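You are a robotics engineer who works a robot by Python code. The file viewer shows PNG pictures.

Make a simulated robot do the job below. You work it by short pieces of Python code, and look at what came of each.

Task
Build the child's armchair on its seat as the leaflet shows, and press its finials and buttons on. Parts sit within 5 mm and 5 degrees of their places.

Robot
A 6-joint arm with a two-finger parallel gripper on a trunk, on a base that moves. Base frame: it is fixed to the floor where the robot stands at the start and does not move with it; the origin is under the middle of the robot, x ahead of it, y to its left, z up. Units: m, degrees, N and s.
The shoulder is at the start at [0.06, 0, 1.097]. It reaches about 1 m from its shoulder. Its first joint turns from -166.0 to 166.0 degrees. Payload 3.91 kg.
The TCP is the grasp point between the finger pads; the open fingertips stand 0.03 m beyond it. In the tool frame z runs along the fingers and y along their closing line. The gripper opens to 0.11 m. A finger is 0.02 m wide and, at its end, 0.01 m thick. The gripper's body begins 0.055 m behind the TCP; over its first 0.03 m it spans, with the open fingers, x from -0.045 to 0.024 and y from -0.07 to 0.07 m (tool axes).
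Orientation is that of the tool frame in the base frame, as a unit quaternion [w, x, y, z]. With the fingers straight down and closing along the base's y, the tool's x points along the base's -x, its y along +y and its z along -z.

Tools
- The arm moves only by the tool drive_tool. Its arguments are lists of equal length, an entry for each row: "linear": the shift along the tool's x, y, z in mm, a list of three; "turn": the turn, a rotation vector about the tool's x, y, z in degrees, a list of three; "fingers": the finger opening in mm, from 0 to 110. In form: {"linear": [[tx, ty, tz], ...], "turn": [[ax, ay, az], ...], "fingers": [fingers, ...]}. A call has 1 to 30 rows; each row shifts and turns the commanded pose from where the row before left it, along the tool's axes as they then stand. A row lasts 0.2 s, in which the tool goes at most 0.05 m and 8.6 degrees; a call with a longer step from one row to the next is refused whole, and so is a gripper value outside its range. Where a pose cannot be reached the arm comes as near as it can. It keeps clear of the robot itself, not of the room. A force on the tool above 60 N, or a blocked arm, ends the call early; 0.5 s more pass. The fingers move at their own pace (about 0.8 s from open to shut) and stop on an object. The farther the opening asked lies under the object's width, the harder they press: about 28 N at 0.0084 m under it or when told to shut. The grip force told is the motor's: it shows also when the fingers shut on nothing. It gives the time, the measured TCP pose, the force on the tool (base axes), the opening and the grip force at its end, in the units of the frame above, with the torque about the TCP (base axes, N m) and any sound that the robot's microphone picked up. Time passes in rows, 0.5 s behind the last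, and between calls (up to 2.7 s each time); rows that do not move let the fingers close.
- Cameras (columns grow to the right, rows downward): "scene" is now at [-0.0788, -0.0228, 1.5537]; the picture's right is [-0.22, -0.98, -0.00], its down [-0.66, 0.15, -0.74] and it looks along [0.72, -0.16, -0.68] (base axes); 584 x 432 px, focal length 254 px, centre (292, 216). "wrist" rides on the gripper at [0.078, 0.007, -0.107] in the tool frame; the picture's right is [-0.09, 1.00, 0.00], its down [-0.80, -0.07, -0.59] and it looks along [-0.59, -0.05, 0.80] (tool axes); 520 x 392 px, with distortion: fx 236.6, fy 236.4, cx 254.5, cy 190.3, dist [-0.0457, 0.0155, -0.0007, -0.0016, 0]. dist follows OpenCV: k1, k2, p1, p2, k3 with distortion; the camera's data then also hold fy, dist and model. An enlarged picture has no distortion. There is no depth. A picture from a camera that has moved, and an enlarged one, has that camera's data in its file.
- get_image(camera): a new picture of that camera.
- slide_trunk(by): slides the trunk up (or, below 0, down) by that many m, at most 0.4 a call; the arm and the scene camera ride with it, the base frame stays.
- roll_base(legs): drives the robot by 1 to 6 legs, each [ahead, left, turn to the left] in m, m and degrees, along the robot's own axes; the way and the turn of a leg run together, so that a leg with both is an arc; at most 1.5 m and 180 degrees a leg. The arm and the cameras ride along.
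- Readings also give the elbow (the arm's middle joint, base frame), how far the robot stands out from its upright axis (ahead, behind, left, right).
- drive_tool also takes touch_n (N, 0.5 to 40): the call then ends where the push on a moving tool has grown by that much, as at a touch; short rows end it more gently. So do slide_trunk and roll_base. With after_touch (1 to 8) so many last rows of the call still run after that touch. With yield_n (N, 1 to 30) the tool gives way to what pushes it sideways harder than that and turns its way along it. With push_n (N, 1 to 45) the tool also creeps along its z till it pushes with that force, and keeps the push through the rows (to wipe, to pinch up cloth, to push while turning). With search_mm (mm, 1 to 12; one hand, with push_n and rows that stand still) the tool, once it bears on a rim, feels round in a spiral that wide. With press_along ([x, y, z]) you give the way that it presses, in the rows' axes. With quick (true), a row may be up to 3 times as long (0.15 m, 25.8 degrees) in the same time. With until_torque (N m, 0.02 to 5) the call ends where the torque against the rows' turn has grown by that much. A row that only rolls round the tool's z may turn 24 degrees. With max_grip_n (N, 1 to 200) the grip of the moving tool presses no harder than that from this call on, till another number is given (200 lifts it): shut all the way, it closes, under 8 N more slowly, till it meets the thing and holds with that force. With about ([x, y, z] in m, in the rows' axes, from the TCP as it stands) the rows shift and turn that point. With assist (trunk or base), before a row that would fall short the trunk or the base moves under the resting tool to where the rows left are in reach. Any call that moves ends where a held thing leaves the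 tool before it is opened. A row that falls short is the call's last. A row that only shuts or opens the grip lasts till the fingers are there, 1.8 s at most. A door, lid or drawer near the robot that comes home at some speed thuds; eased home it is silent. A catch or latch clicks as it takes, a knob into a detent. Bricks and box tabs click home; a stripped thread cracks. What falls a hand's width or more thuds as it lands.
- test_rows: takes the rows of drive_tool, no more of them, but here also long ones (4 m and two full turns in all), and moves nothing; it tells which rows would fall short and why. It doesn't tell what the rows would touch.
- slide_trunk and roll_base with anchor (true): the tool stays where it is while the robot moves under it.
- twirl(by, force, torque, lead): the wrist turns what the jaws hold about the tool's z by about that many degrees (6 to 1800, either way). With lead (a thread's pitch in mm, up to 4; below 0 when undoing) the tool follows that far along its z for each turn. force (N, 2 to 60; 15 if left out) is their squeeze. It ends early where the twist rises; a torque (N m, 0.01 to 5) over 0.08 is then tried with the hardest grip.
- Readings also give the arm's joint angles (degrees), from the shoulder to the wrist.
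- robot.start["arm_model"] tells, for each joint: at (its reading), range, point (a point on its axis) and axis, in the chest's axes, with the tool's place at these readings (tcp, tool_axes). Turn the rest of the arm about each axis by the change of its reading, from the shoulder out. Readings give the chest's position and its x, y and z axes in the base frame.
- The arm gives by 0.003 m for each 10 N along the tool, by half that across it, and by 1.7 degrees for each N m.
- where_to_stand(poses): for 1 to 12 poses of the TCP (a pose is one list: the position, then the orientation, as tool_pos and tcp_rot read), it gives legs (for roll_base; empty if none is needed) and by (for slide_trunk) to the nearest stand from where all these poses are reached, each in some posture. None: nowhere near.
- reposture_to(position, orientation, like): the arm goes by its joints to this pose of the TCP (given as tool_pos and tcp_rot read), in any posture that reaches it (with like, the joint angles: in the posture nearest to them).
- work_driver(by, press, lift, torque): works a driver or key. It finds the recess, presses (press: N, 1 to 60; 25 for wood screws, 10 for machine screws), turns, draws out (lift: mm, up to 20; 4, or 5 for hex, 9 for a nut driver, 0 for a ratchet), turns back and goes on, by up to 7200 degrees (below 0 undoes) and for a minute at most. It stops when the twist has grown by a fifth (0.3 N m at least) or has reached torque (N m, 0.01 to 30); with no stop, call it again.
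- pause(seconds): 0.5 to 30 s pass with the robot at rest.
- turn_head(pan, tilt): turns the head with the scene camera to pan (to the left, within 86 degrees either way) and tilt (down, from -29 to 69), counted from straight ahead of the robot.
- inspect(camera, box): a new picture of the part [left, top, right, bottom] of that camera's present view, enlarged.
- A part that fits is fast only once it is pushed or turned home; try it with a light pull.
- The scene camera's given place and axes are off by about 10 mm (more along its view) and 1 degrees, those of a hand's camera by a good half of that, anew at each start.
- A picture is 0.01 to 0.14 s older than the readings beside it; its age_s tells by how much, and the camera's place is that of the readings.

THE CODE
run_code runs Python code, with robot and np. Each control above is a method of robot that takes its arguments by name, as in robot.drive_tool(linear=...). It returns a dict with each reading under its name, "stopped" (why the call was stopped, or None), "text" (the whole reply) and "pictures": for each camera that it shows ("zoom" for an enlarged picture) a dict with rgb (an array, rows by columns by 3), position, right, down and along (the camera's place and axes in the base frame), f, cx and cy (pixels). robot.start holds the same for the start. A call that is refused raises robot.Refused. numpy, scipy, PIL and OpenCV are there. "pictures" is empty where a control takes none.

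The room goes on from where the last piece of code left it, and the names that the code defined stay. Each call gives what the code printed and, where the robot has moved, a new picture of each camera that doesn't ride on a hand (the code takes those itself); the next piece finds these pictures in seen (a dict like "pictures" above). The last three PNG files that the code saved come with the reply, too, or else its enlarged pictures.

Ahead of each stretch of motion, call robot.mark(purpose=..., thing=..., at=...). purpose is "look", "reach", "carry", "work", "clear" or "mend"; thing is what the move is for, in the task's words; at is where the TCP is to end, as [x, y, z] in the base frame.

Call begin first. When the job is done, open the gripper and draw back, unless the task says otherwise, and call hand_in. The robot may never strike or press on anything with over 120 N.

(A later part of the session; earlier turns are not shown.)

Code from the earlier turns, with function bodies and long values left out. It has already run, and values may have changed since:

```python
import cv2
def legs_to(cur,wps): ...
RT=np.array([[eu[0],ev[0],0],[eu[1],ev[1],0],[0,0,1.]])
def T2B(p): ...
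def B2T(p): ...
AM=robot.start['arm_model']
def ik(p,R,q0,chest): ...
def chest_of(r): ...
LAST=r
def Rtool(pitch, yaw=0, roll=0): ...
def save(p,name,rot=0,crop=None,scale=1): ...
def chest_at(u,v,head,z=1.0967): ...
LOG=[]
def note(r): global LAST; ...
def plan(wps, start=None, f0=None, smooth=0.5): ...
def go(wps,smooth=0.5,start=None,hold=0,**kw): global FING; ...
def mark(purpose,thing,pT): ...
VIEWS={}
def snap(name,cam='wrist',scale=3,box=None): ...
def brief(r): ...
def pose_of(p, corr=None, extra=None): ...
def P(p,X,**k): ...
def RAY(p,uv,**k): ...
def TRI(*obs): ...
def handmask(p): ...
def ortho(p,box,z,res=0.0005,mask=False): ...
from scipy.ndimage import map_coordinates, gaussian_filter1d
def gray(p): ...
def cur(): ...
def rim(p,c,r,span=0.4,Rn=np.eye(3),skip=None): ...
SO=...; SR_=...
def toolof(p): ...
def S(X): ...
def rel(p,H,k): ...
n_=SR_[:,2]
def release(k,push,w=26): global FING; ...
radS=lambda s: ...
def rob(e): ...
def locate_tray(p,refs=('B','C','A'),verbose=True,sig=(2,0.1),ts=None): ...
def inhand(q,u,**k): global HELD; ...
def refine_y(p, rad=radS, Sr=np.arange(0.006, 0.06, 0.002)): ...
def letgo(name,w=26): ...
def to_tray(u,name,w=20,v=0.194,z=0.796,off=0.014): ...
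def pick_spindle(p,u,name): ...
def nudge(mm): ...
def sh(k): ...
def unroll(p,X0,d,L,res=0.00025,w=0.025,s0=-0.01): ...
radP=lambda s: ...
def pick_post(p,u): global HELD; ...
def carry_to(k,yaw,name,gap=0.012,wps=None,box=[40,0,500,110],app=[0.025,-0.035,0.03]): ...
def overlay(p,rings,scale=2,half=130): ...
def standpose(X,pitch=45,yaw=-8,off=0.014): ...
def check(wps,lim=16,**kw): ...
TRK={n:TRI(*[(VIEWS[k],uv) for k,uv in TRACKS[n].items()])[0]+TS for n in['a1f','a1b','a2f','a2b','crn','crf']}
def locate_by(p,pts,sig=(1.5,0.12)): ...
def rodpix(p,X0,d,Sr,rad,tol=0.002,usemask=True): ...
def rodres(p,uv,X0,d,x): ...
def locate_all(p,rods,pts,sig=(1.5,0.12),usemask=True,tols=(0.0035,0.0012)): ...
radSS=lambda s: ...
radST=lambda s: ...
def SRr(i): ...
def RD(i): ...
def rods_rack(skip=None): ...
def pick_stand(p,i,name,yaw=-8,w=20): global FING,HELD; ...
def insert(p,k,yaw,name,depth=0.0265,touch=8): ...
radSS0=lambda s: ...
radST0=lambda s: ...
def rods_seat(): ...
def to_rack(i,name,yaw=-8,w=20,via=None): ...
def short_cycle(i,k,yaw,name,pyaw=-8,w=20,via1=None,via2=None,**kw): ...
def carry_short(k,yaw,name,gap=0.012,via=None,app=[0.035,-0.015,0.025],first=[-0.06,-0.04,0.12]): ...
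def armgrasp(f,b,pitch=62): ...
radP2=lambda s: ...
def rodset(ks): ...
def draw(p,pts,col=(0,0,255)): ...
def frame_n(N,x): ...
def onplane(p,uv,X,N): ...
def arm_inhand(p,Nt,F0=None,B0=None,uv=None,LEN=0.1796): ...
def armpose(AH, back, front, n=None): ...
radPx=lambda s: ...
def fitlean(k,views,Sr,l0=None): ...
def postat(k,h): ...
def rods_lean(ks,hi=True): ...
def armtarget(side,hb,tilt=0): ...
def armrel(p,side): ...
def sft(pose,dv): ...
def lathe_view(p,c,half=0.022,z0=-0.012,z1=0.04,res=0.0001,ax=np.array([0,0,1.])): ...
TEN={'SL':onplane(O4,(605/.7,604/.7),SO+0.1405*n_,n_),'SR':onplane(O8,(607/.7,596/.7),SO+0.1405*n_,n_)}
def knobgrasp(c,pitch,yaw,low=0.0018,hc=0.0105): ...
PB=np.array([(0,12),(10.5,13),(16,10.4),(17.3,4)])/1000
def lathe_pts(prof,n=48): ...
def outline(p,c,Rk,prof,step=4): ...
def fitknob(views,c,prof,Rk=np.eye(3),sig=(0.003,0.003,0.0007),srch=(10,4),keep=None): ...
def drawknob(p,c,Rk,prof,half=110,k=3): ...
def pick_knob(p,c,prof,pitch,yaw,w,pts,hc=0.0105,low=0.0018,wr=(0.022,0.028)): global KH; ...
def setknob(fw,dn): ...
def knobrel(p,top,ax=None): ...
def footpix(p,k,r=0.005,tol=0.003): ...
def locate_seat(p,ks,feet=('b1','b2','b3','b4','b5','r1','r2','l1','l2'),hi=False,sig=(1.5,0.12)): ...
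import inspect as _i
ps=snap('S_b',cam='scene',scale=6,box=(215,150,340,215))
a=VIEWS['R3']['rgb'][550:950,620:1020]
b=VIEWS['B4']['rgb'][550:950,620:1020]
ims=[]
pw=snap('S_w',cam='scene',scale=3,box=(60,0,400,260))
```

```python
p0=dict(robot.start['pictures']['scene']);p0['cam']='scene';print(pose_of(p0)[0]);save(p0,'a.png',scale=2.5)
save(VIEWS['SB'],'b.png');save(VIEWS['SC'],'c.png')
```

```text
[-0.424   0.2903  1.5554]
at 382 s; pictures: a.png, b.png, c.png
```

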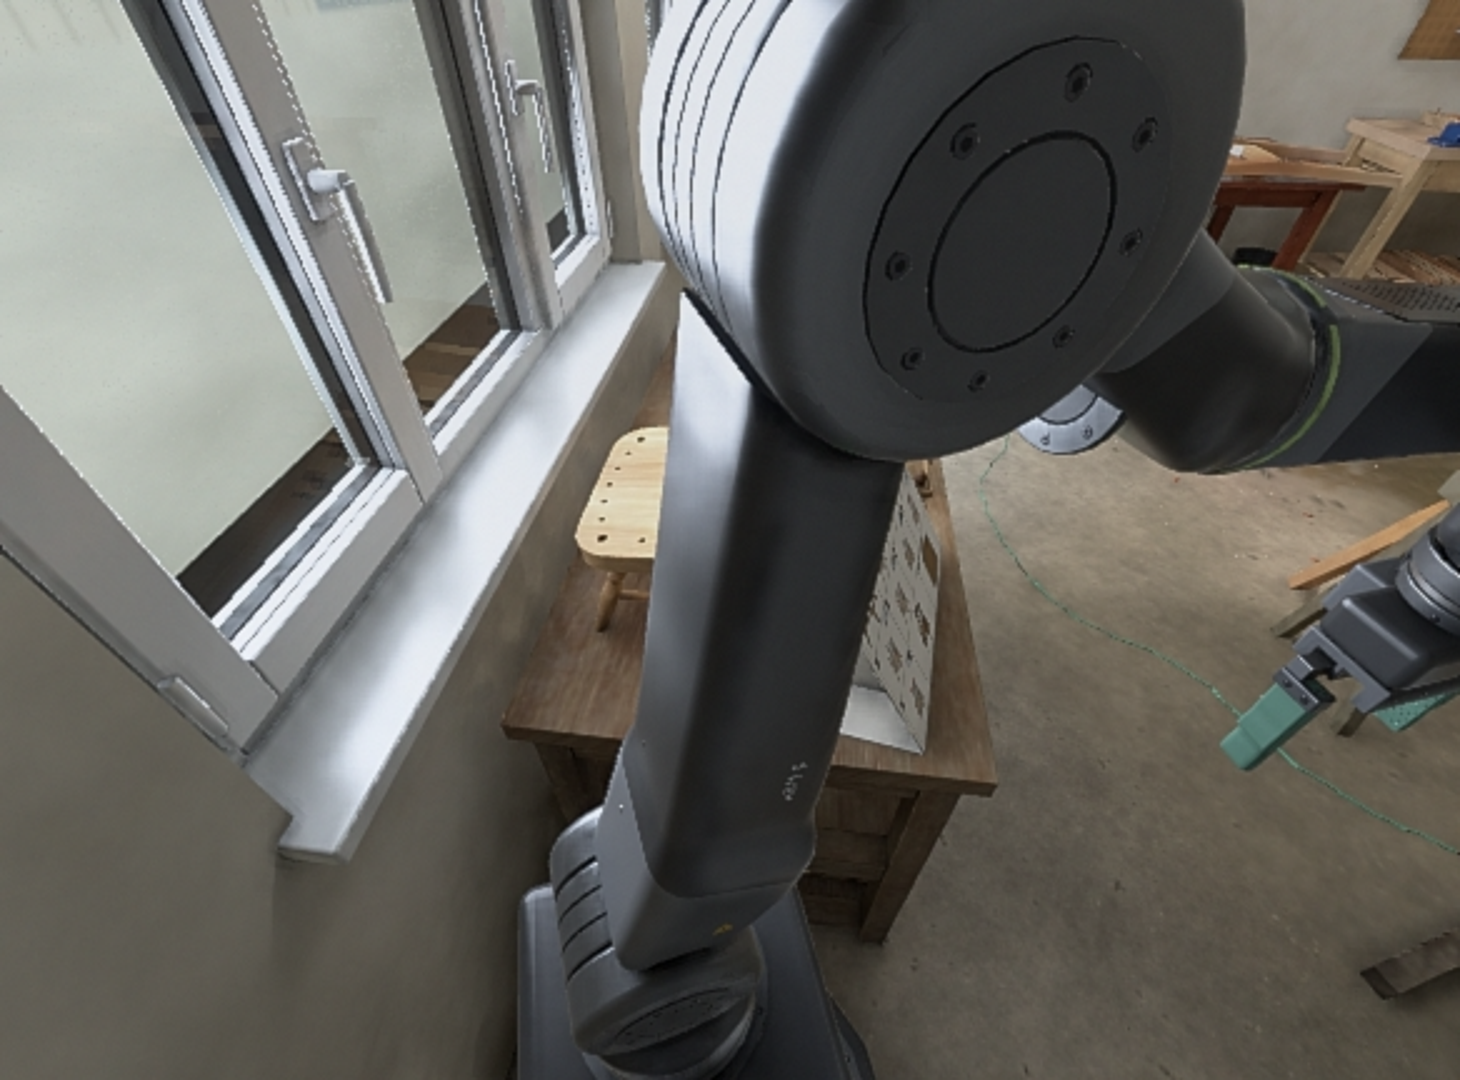

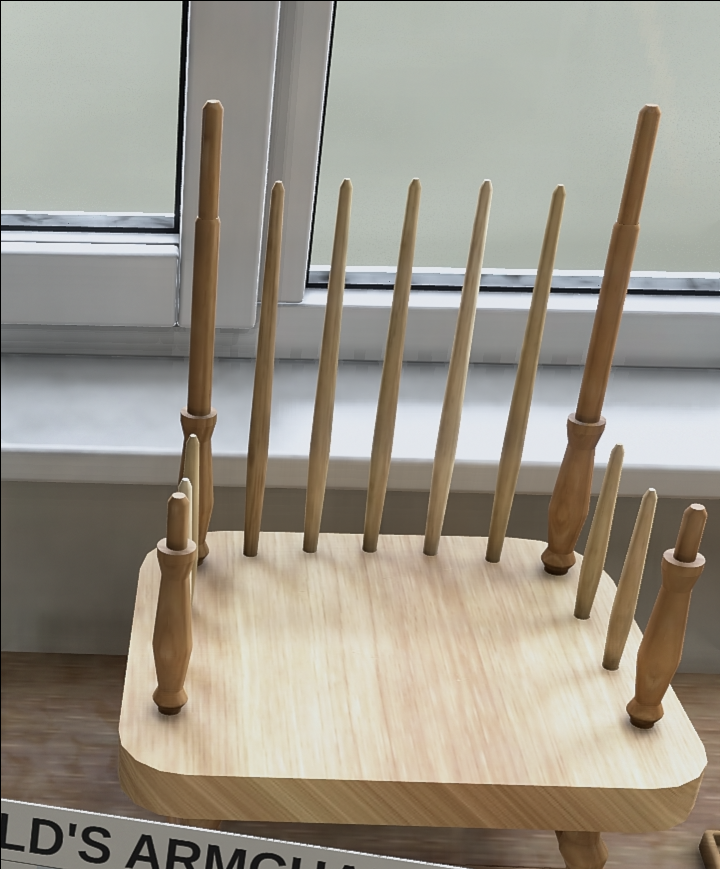

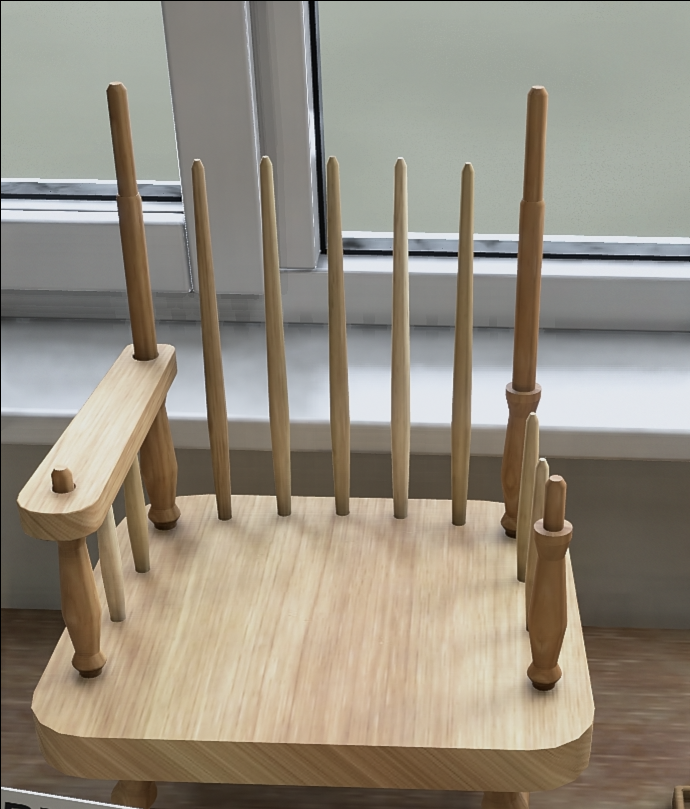

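```python
for nm,a,b in[('handle tip',(388,300),(591,270)),('handle top',(345,178),(580,165)),('sill corner',(338,853),(305,503)),('wall',(295,815),(334,481))]:
    print(nm,*TRI((p0,np.array(a)/2.5),(pw,np.array(b,float))))
print(TRK['crn'],TRK['crf'])
cm=(TRK['crn']+TRK['crf'])/2;ax=TRK['crf']-TRK['crn'];print(np.linalg.norm(ax));ax[2]=0;ax/=np.linalg.norm(ax);cyaw=np.degrees(np.arctan2(-ax[0],ax[1]));print(cm,cyaw)
nx=np.array([ax[1],-ax[0],0]);Gc=cm+0.0234*nx+[0,0,-0.006];Rc_=Rtool(73,cyaw+180)
q0=LAST['joint angles'];ch=chest_of(LAST)
for j7 in(-130,170):
    q,e=ik(T2B(Gc),RT@Rc_,[-25,70,0,50,0,60,j7],ch);print(np.round(q),e)
Rpl=SR_@Rtool(73,-90)
for (u,v,hd) in[(-0.315,0.36,90+20.4),(-0.315,0.36,70),(-0.31,0.40,70),(-0.315,0.36,50),(-0.32,0.343,0)]:
  for h in(0.235,0.32):
    G=SO+SR_@np.array([0,0.027,h+0.043]);q,e=ik(T2B(G),RT@Rpl,[20-hd-20,40,0,40,0,90,0],chest_at(u,v,hd,1.1226));print(u,v,hd,h,G.round(3),np.round(q),round(e,2))
```

```text
handle tip [0.2322 0.7643 1.2657] [0.68, 0.68]
handle top [0.2318 0.7599 1.3876] [0.77, 0.77]
sill corner [-0.2392  0.6867  0.9448] [1.55, 1.55]
wall [-0.2136  0.7433  0.9513] [1.33, 1.33]
[1.0478 0.0792 0.816 ] [1.0665 0.3275 0.8157]
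0.24898807307953638
[1.0572 0.2034 0.8158] -4.30100596756762
[ -18.   82.    0.   39.   -9.   73. -208.] 2.0057610004904817e-12
[-18.  82.   0.  39.  -9.  73. 152.] 2.587049067850739e-10
-0.315 0.36 110.4 0.235 [0.336 0.617 1.212] [-75. -83.   0.  32. 166. 115.  17.] 0.0
-0.315 0.36 110.4 0.32 [0.336 0.625 1.297] [-75. -69.   0.  15. 167. 112.  19.] 0.0
-0.315 0.36 70 0.235 [0.336 0.617 1.212] [ 65.  45.   0.  47. -13.  75.  27.] 0.0
-0.315 0.36 70 0.32 [0.336 0.625 1.297] [-116.  -75.    0.   30. -195.  122.   16.] 0.0
-0.31 0.4 70 0.235 [0.336 0.617 1.212] [-100.  -87.    0.   52.  -11.  232.  182.] 0.0
-0.31 0.4 70 0.32 [0.336 0.625 1.297] [-113.  -76.    0.   36. -194.  125.   13.] 0.0
-0.315 0.36 50 0.235 [0.336 0.617 1.212] [ 44.  43.   0.  52. -13.  73.  29.] 0.0
-0.315 0.36 50 0.32 [0.336 0.625 1.297] [ 43.  42.   0.  39. -13.  86.  26.] 0.0
-0.32 0.343 0 0.235 [0.336 0.617 1.212] [-12.  41.   0.  55. -14.  73.  35.] 0.0
-0.32 0.343 0 0.32 [0.336 0.625 1.297] [-13.  41.   0.  42. -14.  86.  32.] 0.0
at 382 s; pictures: none, as the robot has not moved
```

```python
t,R=cur()
Rc_=Rtool(73,cyaw+180);Hc=Gc+[0,0,0.085]
wps=[(t+0.012*n_,R,40,0.08),(t-0.055*R[:,2],R,40,0.14),(np.array([0.68,0.36,1.15]),Rtool(75,-58),46,0.2),(np.array([0.88,0.30,1.07]),Rtool(74,-122),46,0.2),(Hc+[-0.02,0.01,0.05],Rtool(73,-176),46,0.2),(Hc,Rc_,46,0.12)]
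ok=check(wps,f0=40)
if ok:
    letgo('the right button',w=40)
    mark('reach','the crest rail',Gc)
    r=go(wps)
    p=snap('C1');save(p,'a.png')
    ps=snap('S_c',cam='scene',scale=6,box=(215,100,340,240));save(ps,'b.png',scale=1.5)
```

```text
OK rows 30 err 0.0 min [-73  42   0  42 -16  64  15] max [-18  74   0  63  -3  79 151] step [3 3 0 3 2 2 7] end [-18  74   0  42  -9  78 151]
t 382.8 T [0.4766 0.3948 1.1202] pitch 76.8 yaw 4.2 roll 0.6 F [-0.   0.4 -0.9] M [0.02 0.02 0.  ] w 0.0402 0.0  
   > mean force: [0.14, 0.2, 0.16]
   > heard: pop
t 389.9 T [1.078  0.2015 0.8944] pitch 72.9 yaw 175.5 roll -0.1 F [0.3 0.4 0.8] M [-0.01 -0.01 -0.01] w 0.0462 0.1
at 390 s; pictures: scene, a.png, b.png
```

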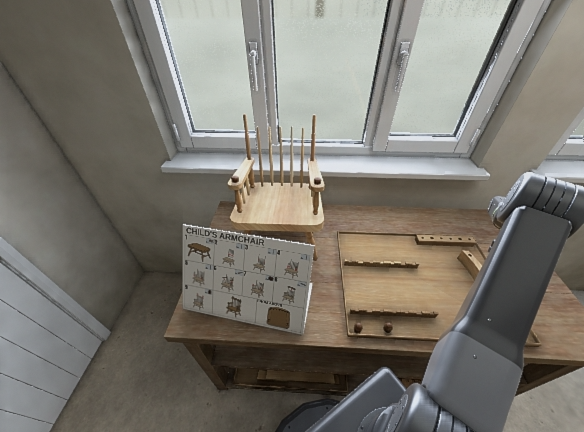

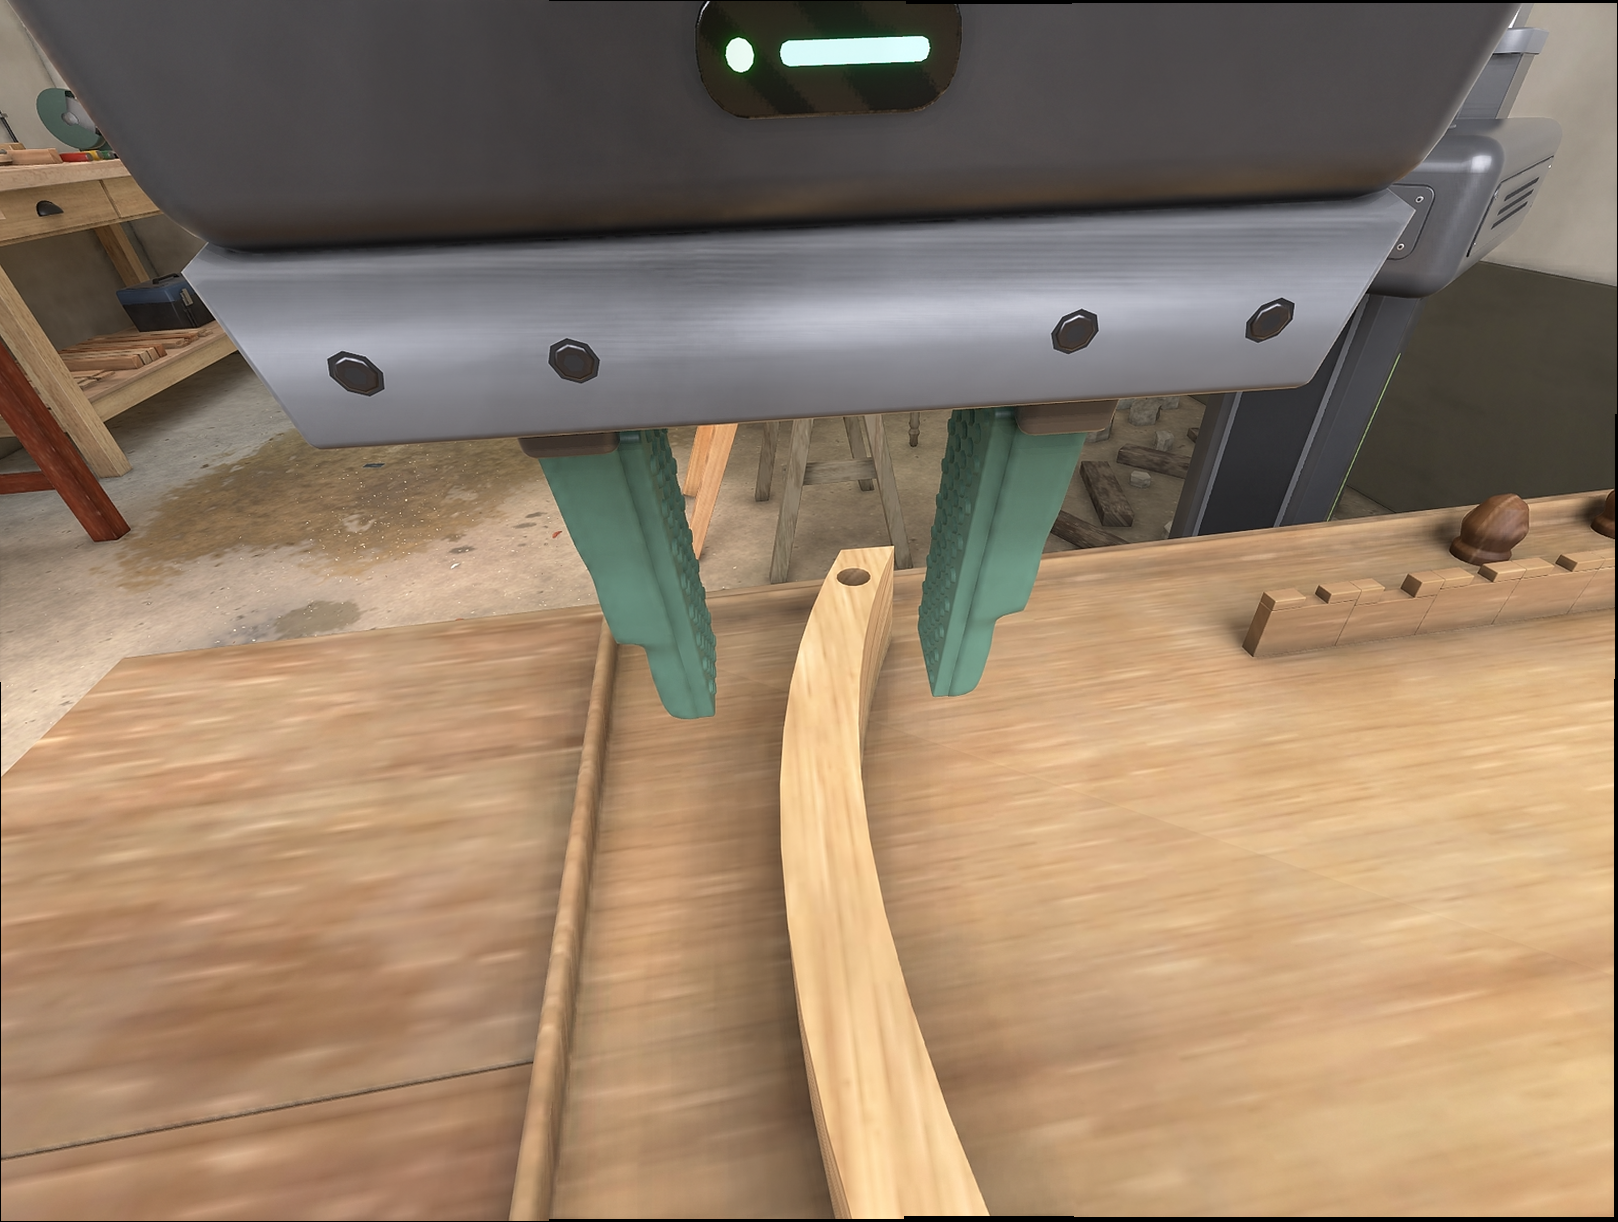

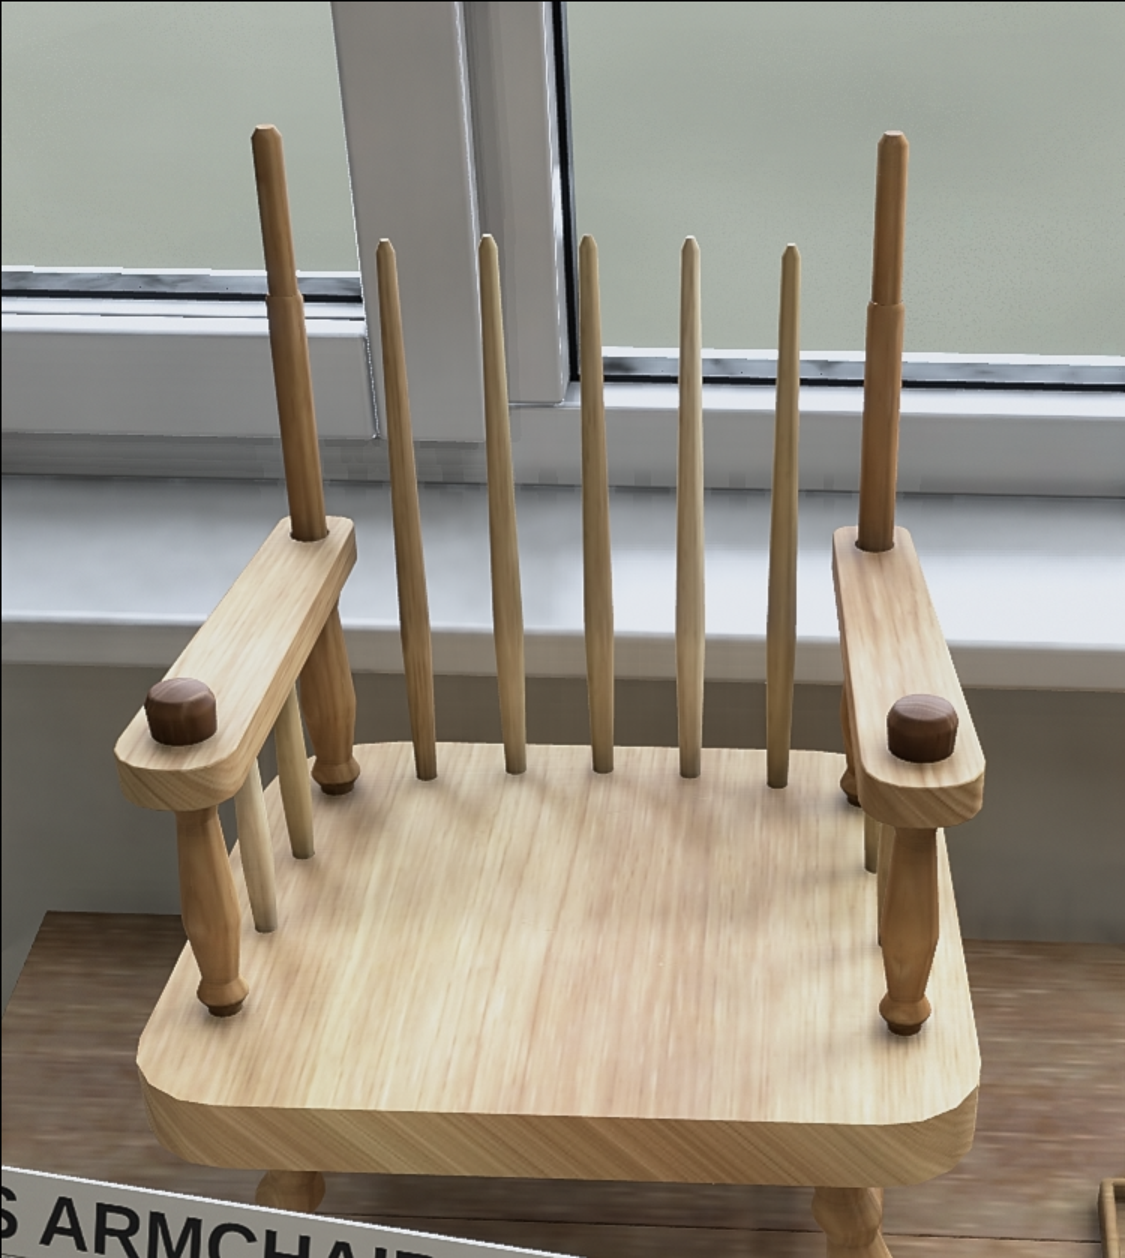

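```python
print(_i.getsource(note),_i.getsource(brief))
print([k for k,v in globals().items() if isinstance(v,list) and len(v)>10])
locate_seat(ps,['b1','b2','b3','b4','b5','l1','l2'],feet=('b1','b2','b3','b4','b5','l1','l2'),sig=(4,0.3))
ims=[]
for k in('SL','SR'):
    c,e=fitknob([ps],TEN[k]-0.011*n_,PB,Rk=SR_,sig=(0.002,0.0003,0.005),srch=(6,3));print(k,S(c),S(TEN[k]),e);ims.append(drawknob(ps,c,SR_,PB,half=60,k=6))
save(np.hstack(ims),'b.png')
```

```text
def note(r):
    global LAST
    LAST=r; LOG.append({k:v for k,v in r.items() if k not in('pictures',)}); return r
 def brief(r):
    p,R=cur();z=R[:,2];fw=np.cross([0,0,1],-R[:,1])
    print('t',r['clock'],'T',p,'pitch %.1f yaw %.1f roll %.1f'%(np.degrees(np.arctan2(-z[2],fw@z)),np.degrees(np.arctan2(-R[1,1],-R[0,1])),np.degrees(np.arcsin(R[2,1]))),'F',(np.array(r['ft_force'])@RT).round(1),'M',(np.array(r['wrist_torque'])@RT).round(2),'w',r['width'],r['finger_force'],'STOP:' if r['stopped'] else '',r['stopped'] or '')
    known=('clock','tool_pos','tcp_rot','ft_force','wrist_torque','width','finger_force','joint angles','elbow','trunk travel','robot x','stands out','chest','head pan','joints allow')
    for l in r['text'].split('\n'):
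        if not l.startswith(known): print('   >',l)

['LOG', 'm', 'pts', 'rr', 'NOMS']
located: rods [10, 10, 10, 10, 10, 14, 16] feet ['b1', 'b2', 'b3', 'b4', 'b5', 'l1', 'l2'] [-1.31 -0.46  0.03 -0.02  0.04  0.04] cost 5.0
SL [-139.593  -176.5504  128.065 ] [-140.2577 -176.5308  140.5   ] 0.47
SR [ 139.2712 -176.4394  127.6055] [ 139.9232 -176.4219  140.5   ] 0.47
at 390 s; pictures: b.png
```

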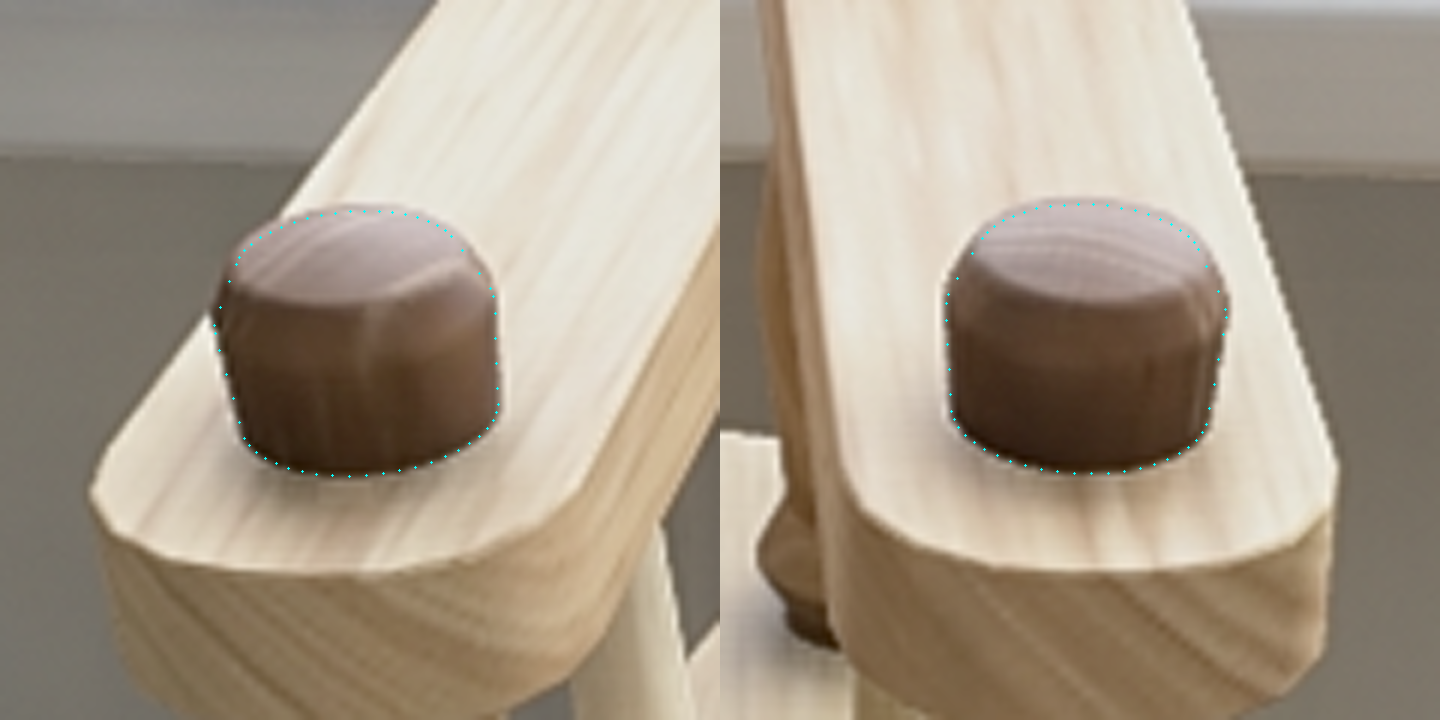

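```python
print(LOG[-1].keys())
for i,l in enumerate(LOG):
    h=[x for x in l['text'].split('\n') if x.startswith('heard')]
    if h or l['clock']>345:
        print(i,l['clock'],S(B2T(np.array(l['tool_pos']))).round(1),'F',(np.array(l['ft_force'])@RT@SR_).round(1),'M',(np.array(l['wrist_torque'])@RT).round(2),l['width'],h,(l['stopped'] or '')[:30])
```

```text
dict_keys(['stopped', 'text', 'clock', 'tool_pos', 'tcp_rot', 'ft_force', 'wrist_torque', 'width', 'finger_force', 'joint angles', 'elbow', "joints allow a turn about the tool's z of", 'trunk travel left (down, up)', 'robot x, y, heading', 'stands out', 'chest position', 'chest axes', 'head pan, tilt'])
118 347.4 [ 692.2 -152.4 -154.5] F [ 0.5 -0.4  0.1] M [ 0.01 -0.01 -0.01] 0.0401 [] 
119 348.4 [ 692.5 -152.1 -154.7] F [-0.5  0.9  1.4] M [-0.02  0.   -0.02] 0.0247 [] 
120 354.5 [-136.2 -181.6  191. ] F [-0.7 -0.7  0.2] M [-0.   -0.02 -0.04] 0.0247 [] 
121 357.7 [-139.6 -185.2  162.8] F [-0.  -1.5  1.2] M [-0.06 -0.01  0.  ] 0.0247 ['heard: snap'] stopped in row 14: the force o
122 358.9 [-138.9 -185.1  160.9] F [ 0.6  0.5 16.2] M [ 0.15 -0.01  0.01] 0.0247 [] 
123 360.6 [-137.8 -184.3  160.8] F [0.  0.1 1.2] M [-0.05  0.03  0.  ] 0.0398 [] 
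124 367.5 [ 772.1 -175.5 -110.3] F [-0.2 -0.3  0.3] M [ 0.01 -0.04 -0.02] 0.0398 [] 
125 370.0 [ 772.1 -166.5 -155. ] F [-0.2  0.3  0.5] M [ 0.    0.   -0.01] 0.0398 [] 
126 370.8 [ 770.9 -166.8 -153.6] F [ 1.5 -0.1  0.4] M [ 0.02 -0.   -0.01] 0.0241 [] 
127 377.3 [ 141.1 -182.3  189.1] F [ 0.6  0.7 -0.3] M [0.02 0.02 0.02] 0.0241 [] 
128 380.0 [ 140.3 -183.8  162.2] F [ 0.7 -3.1  2.2] M [-0.04 -0.12  0.01] 0.024 ['heard: snap'] stopped in row 11: the force o
129 381.8 [ 141.2 -185.3  163.3] F [ 0.2 -1.6  2.6] M [0.05 0.01 0.  ] 0.024 [] stopped in row 5: the force on
130 382.8 [ 141.3 -183.3  164.8] F [-0.   0.5 -0.9] M [0.02 0.02 0.  ] 0.0402 ['heard: pop'] 
131 389.9 [ 743.7 -353.1  -79.5] F [0.3 0.3 0.8] M [-0.01 -0.01 -0.01] 0.0462 []
at 390 s; pictures: none, as the robot has not moved
```

```python
t,R=cur()
Bt=SO+SR_@np.array([0.1395,-0.1764,0.1453]);Rb=SR_@Rtool(90,222);Gb=Bt+0.03*n_
wps=[(t+[-0.02,0.01,0.06],R,30,0.2),(np.array([0.72,0.36,1.15]),Rtool(82,205),0,0.24),(Gb+0.055*n_+[0.02,0,0],Rb,0,0.2),(Gb+0.012*n_,Rb,0,0.1)]
if check(wps):
    mark('mend','press the right button on again',Gb)
    r=go(wps)
    p=snap('B5');save(p,'a.png');print(P(p,Bt))
```

```text
OK rows 21 err 0.0 min [-71  51   0  26  -9  78 151] max [-19  73   0  54   2 101 155] step [4 4 0 4 1 2 1] end [-71  59   0  29   2  97 155]
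t 395.3 T [0.4738 0.4022 1.1405] pitch 85.8 yaw -138.2 roll -3.7 F [-0.7 -0.1  0.4] M [ 0.01 -0.01  0.02] w 0.0001 22.6  
[810.1322 694.5342]
at 395 s; pictures: scene, a.png
```

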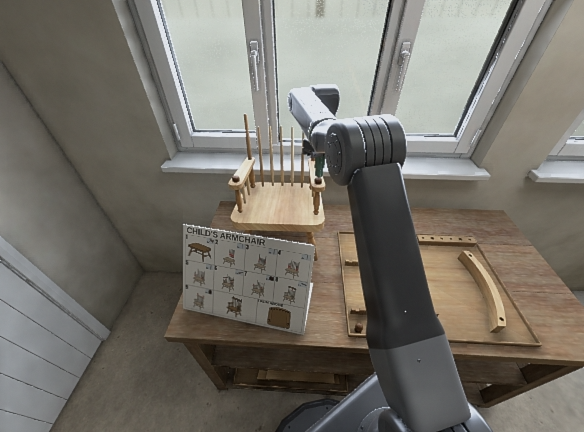

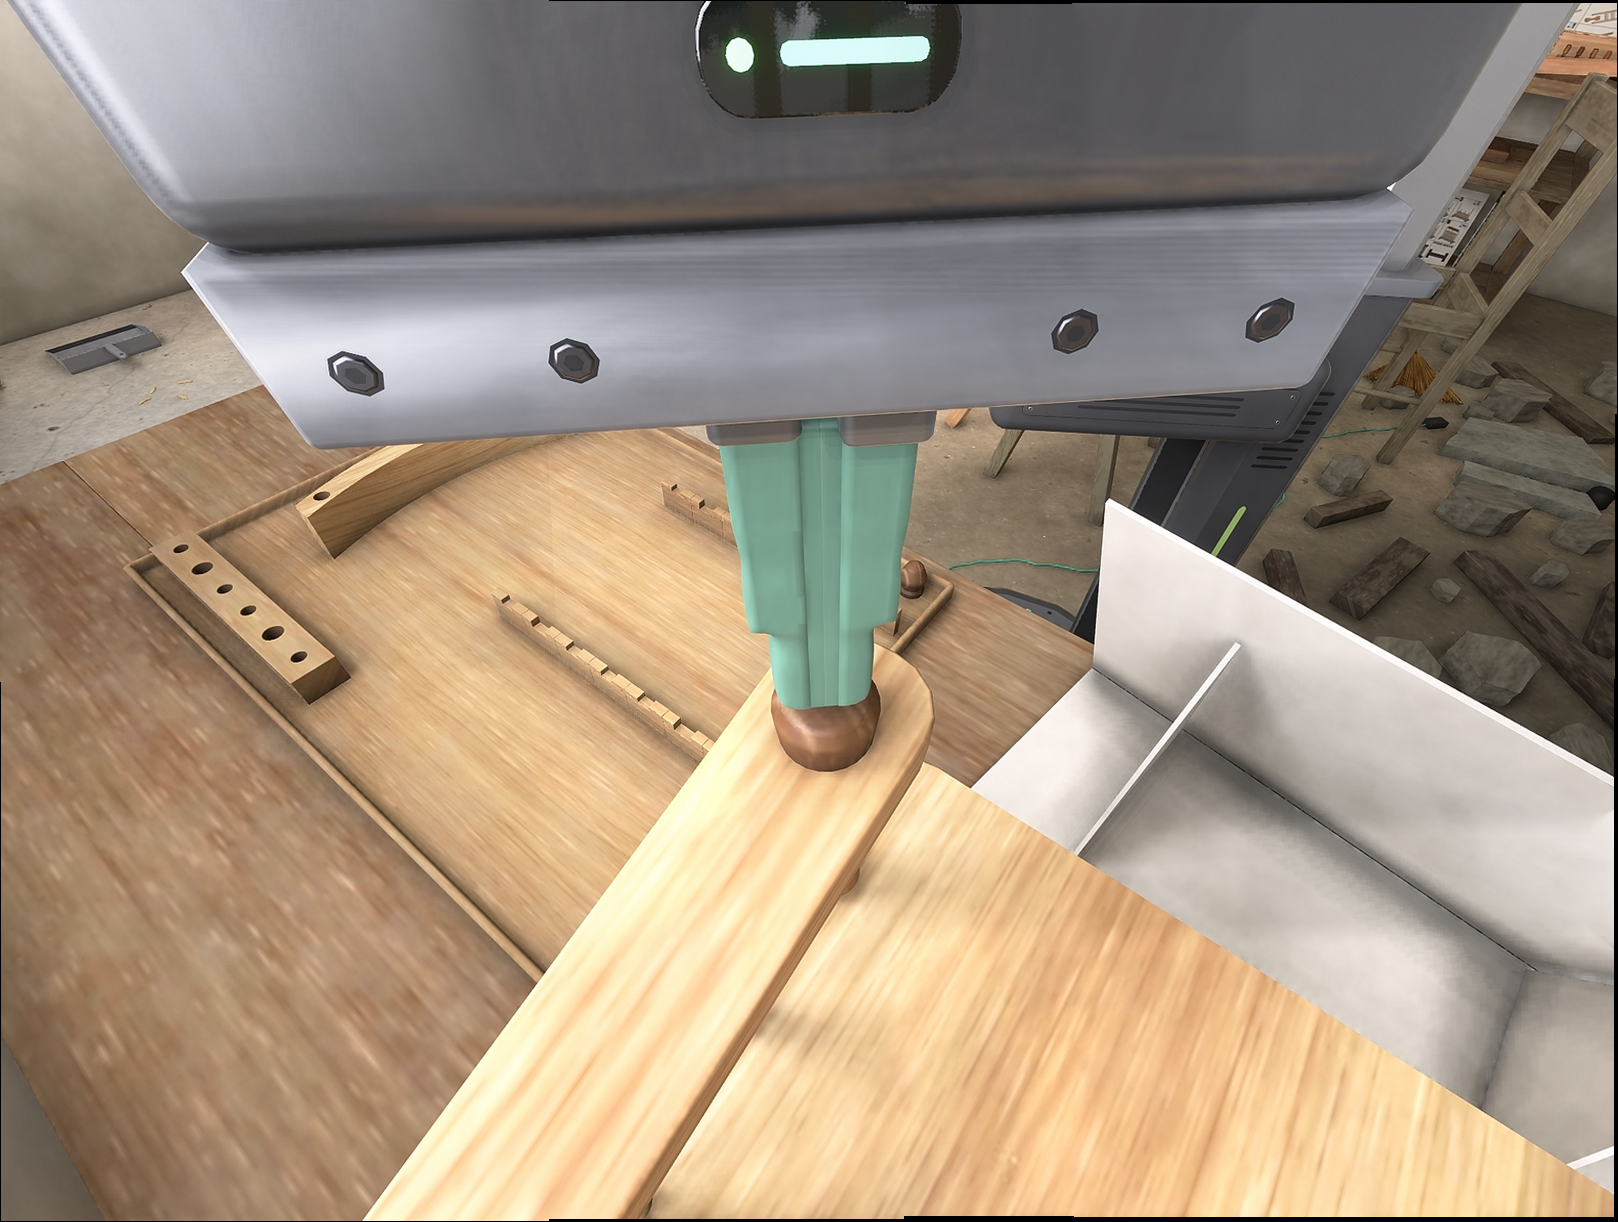

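```python
t,R=cur()
r=go([(t-0.027*n_,R,0,0.014)],smooth=0.0,touch_n=14)
p=snap('B6');save(p,'a.png',crop=(560,450,1100,1000),scale=1.5);print(S(cur()[0]))
```

```text
t 397.1 T [0.4758 0.4039 1.1341] pitch 86.1 yaw -138.3 roll -3.5 F [-0.5  0.2  2.3] M [ 0.    0.   -0.01] w 0.0001 22.2 STOP: stopped in row 7: the force on the tool changed by as much as was asked; the commanded pose now lies on the row's line, as far along as the tool got
   > heard: snap
   > stopped in row 7: the force on the tool changed by as much as was asked; the commanded pose now lies on the row's line, as far along as the tool got
[ 139.8936 -176.5588  179.1381]
at 397 s; pictures: scene, a.png
```

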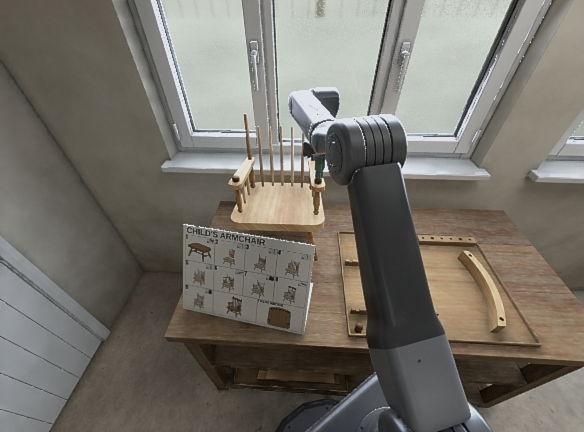

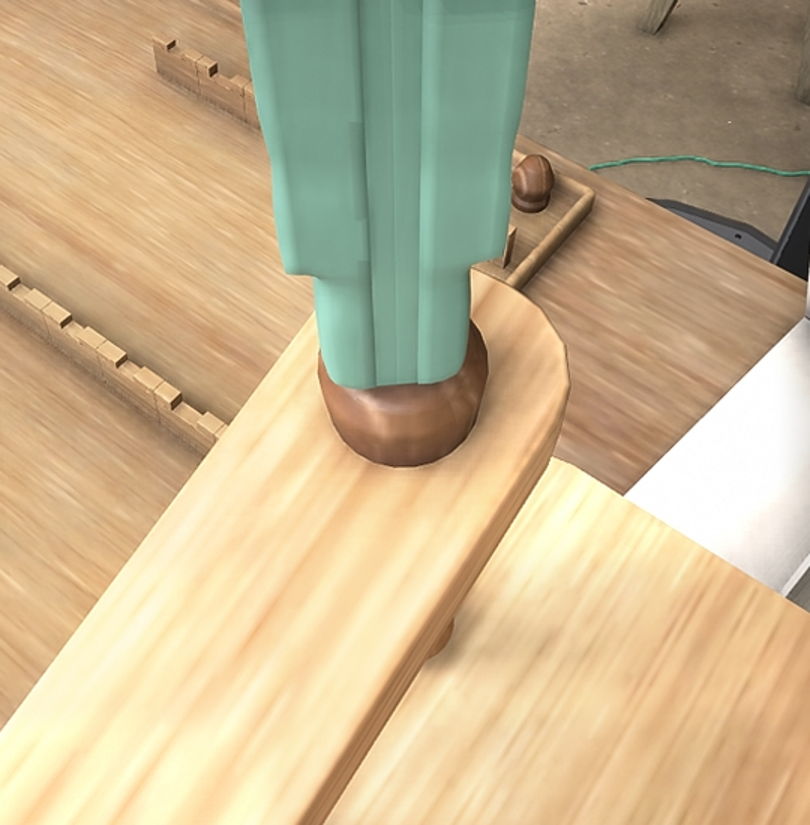

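```python
p=VIEWS['C1'];p['extra']=np.zeros(6)
c,r1,e=rim(p,TRK['crn'],0.00675,span=0.7);c,r1,e=rim(p,c,r1,span=0.25);print(c,r1,e,c-TRK['crn'])
im=ortho(p,(1.02,1.13,0.04,0.35),0.816,res=0.00025)
for X in(TRK['crn'],TRK['crf'],Gc): cv2.circle(im,(int((X[0]-1.02)/0.00025),int((0.35-X[1])/0.00025)),27,(255,0,0),1)
ims=[im]
for k in VIEWS:
    v=VIEWS[k]
    if v['cam']=='wrist':
        o,Rc=pose_of(v);ok=[]
        for X in(TRK['crn'],TRK['crf'],Gc):
            uv=P(v,X);ok.append((X-o)@Rc[:,2]>0 and 0<uv[0]<v['rgb'].shape[1] and 0<uv[1]<v['rgb'].shape[0] and bool(handmask(v)[int(uv[1]),int(uv[0])]))
        if sum(ok)>=2: print(k,ok,o.round(3),v.get('extra',np.zeros(6)).round(1))
save(im,'a.png')
```

```text
[1.0473 0.0795 0.816 ] 0.006662424575128599 0.03496962766415008 [-0.0005  0.0002  0.    ]
B [True, False, True] [0.847 0.131 1.095] [-0.3  0.3  0.   0.1  0.  -0.1]
C [True, True, True] [0.846 0.213 1.005] [-0.3  0.6 -0.6 -0.  -0.  -0.1]
M [np.False_, True, True] [0.921 0.103 0.968] [-1.  -0.1 -1.5  0.   0.   0. ]
M3 [np.False_, True, True] [0.91  0.047 0.9  ] [-0.3 -0.4 -0.4 -0.   0.  -0. ]
C1 [True, np.False_, True] [1.093 0.315 0.968] [0. 0. 0. 0. 0. 0.]
at 397 s; pictures: a.png
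```

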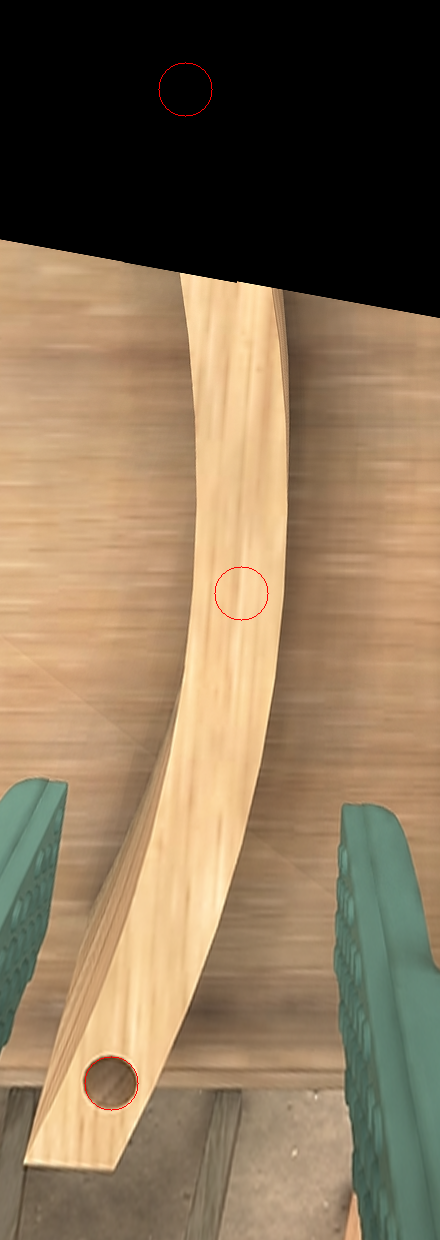

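```python
t,R=cur();Hc=Gc+[0,0,0.05]
wps=[(t+0.035*n_,R,0,0.12),(np.array([0.72,0.35,1.15]),Rtool(82,205),20,0.24),(Hc+[-0.03,0.01,0.09],Rtool(74,cyaw+183),44,0.24),(Hc,Rc_,44,0.12)]
if check(wps):
    mark('reach','the crest rail',Gc)
    r=go(wps)
    p=snap('C2');save(p,'a.png')
    ps=snap('S_d',cam='scene',scale=6,box=(215,100,340,240))
    c,r1,e=rim(p,TRK['crn'],0.00675,span=0.7);c,r1,e=rim(p,c,r1,span=0.25);print(c,r1,e,c-TRK['crn'])
```

```text
OK rows 22 err 0.0 min [-71  49   0  29  -9  76 150] max [-18  77   0  56   2  98 155] step [4 3 0 5 1 2 1] end [-18  77   0  42  -9  76 151]
t 402.7 T [1.0809 0.202  0.8607] pitch 72.4 yaw 175.9 roll -0.0 F [-0.9  0.7 -0.4] M [ 0.   -0.01 -0.03] w 0.0441 0.0  
[1.0477 0.0829 0.816 ] 0.006567888610226034 0.04125365670414814 [-0.0001  0.0036  0.    ]
at 403 s; pictures: scene, a.png
```

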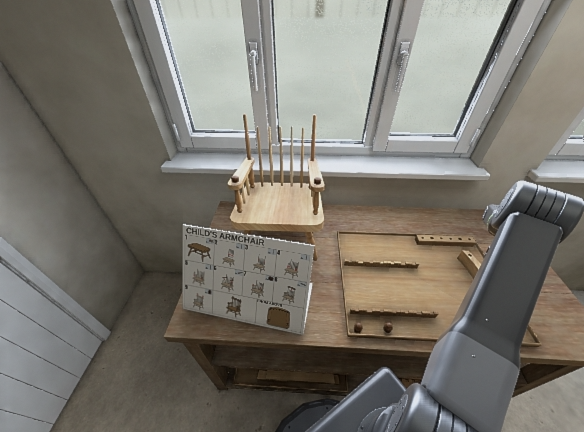

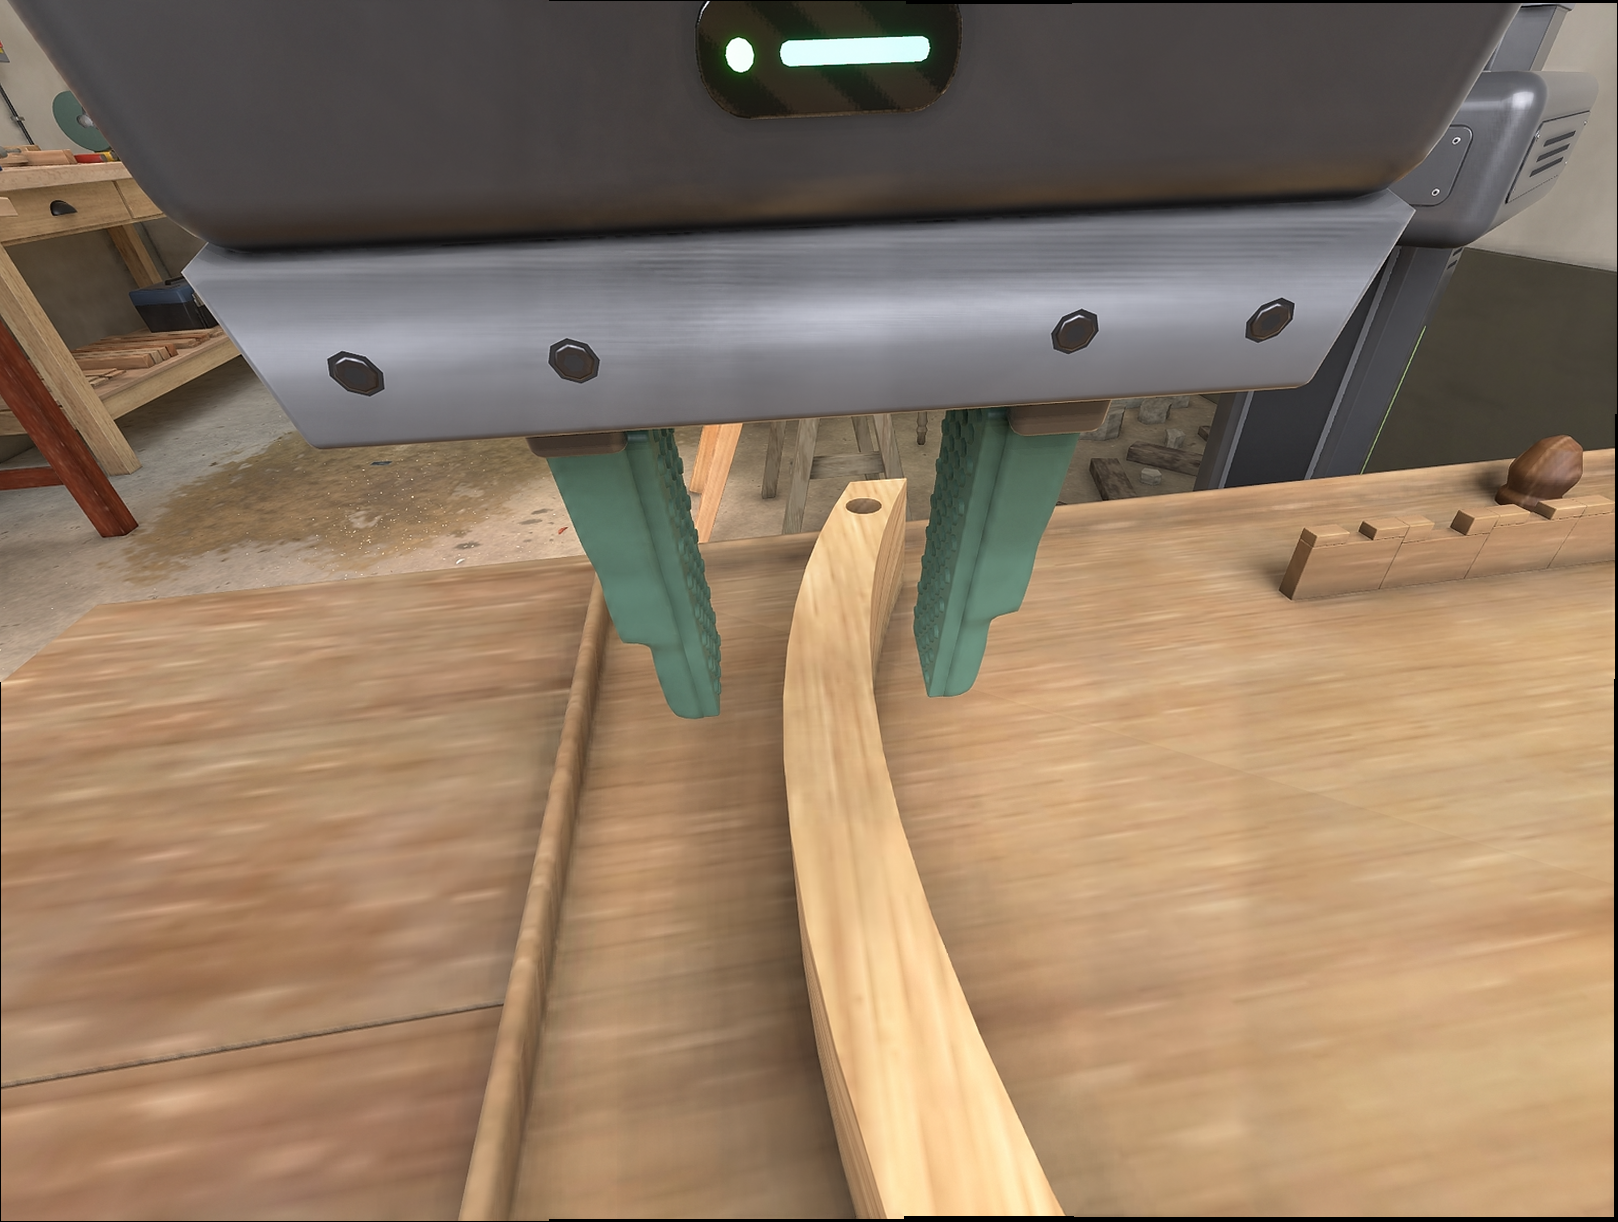

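```python
import matplotlib
matplotlib.use('Agg')
import matplotlib.pyplot as plt
```

```text
Traceback (most recent call last):
  File "code115", line 1, in <module>
    import matplotlib
ModuleNotFoundError: No module named 'matplotlib'
at 403 s; pictures: none, as the robot has not moved
```

```python
ex=-ax.copy();ez=np.array([0,0,1.]);ey=np.cross(ez,ex);CR=np.stack([ex,ey,ez],1);CO=cm.copy();print(CR,(TRK['crn']-CO)@CR)
RAD=(0.1245**2+0.0234**2)/(2*0.0234)
def arcy(x,off): return 0.0234-RAD+np.sqrt((RAD+off)**2-x**2)
def cedges(p,O,Rr,fy,xs,tol=0.0025):
    out={}
    g=gray(p);m=handmask(p) if p['cam']=='wrist' else np.ones(g.shape[:2],bool)
    for sd in(-1,1):
        tt=np.linspace(-tol,tol,51);res=[]
        for x in xs:
            xx=x+np.linspace(-0.001,0.001,5);X=O+xx[None,:,None]*Rr[:,0]+(fy(xx,sd)[None,:]+tt[:,None])[...,None]*Rr[:,1]
            if ((X[25,2]-pose_of(p)[0])@pose_of(p)[1][:,2])<0.02: continue
            uv=P(p,X).astype(np.float32)
            if uv[...,0].min()<4 or uv[...,1].min()<4 or uv[...,0].max()>g.shape[1]-5 or uv[...,1].max()>g.shape[0]-5 or not m[uv[...,1].astype(int),uv[...,0].astype(int)].all(): continue
            I=cv2.remap(g,uv[...,0],uv[...,1],cv2.INTER_CUBIC).mean(1);I=I.mean(1) if I.ndim>1 else I
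            px=np.linalg.norm(uv[0,2]-uv[-1,2])/50;G=-sd*gaussian_filter1d(I,max(1,1.2/px),order=1);k=G.argmax()
            if k<2 or k>48 or G[k]/px<2.5: continue
            kk=k+(G[k-1]-G[k+1])/2/(G[k-1]+G[k+1]-2*G[k]);y=fy(np.array([x]),sd)[0]+np.interp(kk,np.arange(51),tt)
            res.append((x,y,*P(p,O+x*Rr[:,0]+y*Rr[:,1])))
        out[sd]=np.array(res).reshape(-1,4)
    return out
fy0=lambda x,sd:arcy(x,sd*0.0115)
W=np.full((900,1500,3),255,np.uint8);cols=dict(C=(255,0,0),C1=(0,150,0),C2=(0,0,255),M=(200,120,0),M3=(150,0,150),B=(0,170,170),Q2=(0,0,0))
for k,col in cols.items():
    E=cedges(VIEWS[k],CO,CR,fy0,np.arange(-0.14,0.1401,0.002))
    for sd in(-1,1):
        for x,y,_,_ in E[sd]: cv2.circle(W,(int(750+x*5000),int(450-sd*220-(y-fy0(x,sd))*1e5)),2,col,-1)
    cv2.putText(W,k,(10+60*list(cols).index(k),20),0,0.6,col,2)
for y0 in(230,670):
    for d in(-100,0,100): cv2.line(W,(0,y0+d),(1500,y0+d),(200,200,200),1)
for x in range(-140,141,20): cv2.line(W,(750+x*5,30),(750+x*5,900),(220,220,220),1);cv2.putText(W,str(x),(740+x*5,890),0,0.4,(0,0,0),1)
save(W,'a.png')
```

```text
[[-0.075   0.9972  0.    ]
 [-0.9972 -0.075   0.    ]
 [-0.      0.      1.    ]] [0.1245 0.     0.0002]
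at 403 s; pictures: a.png
```

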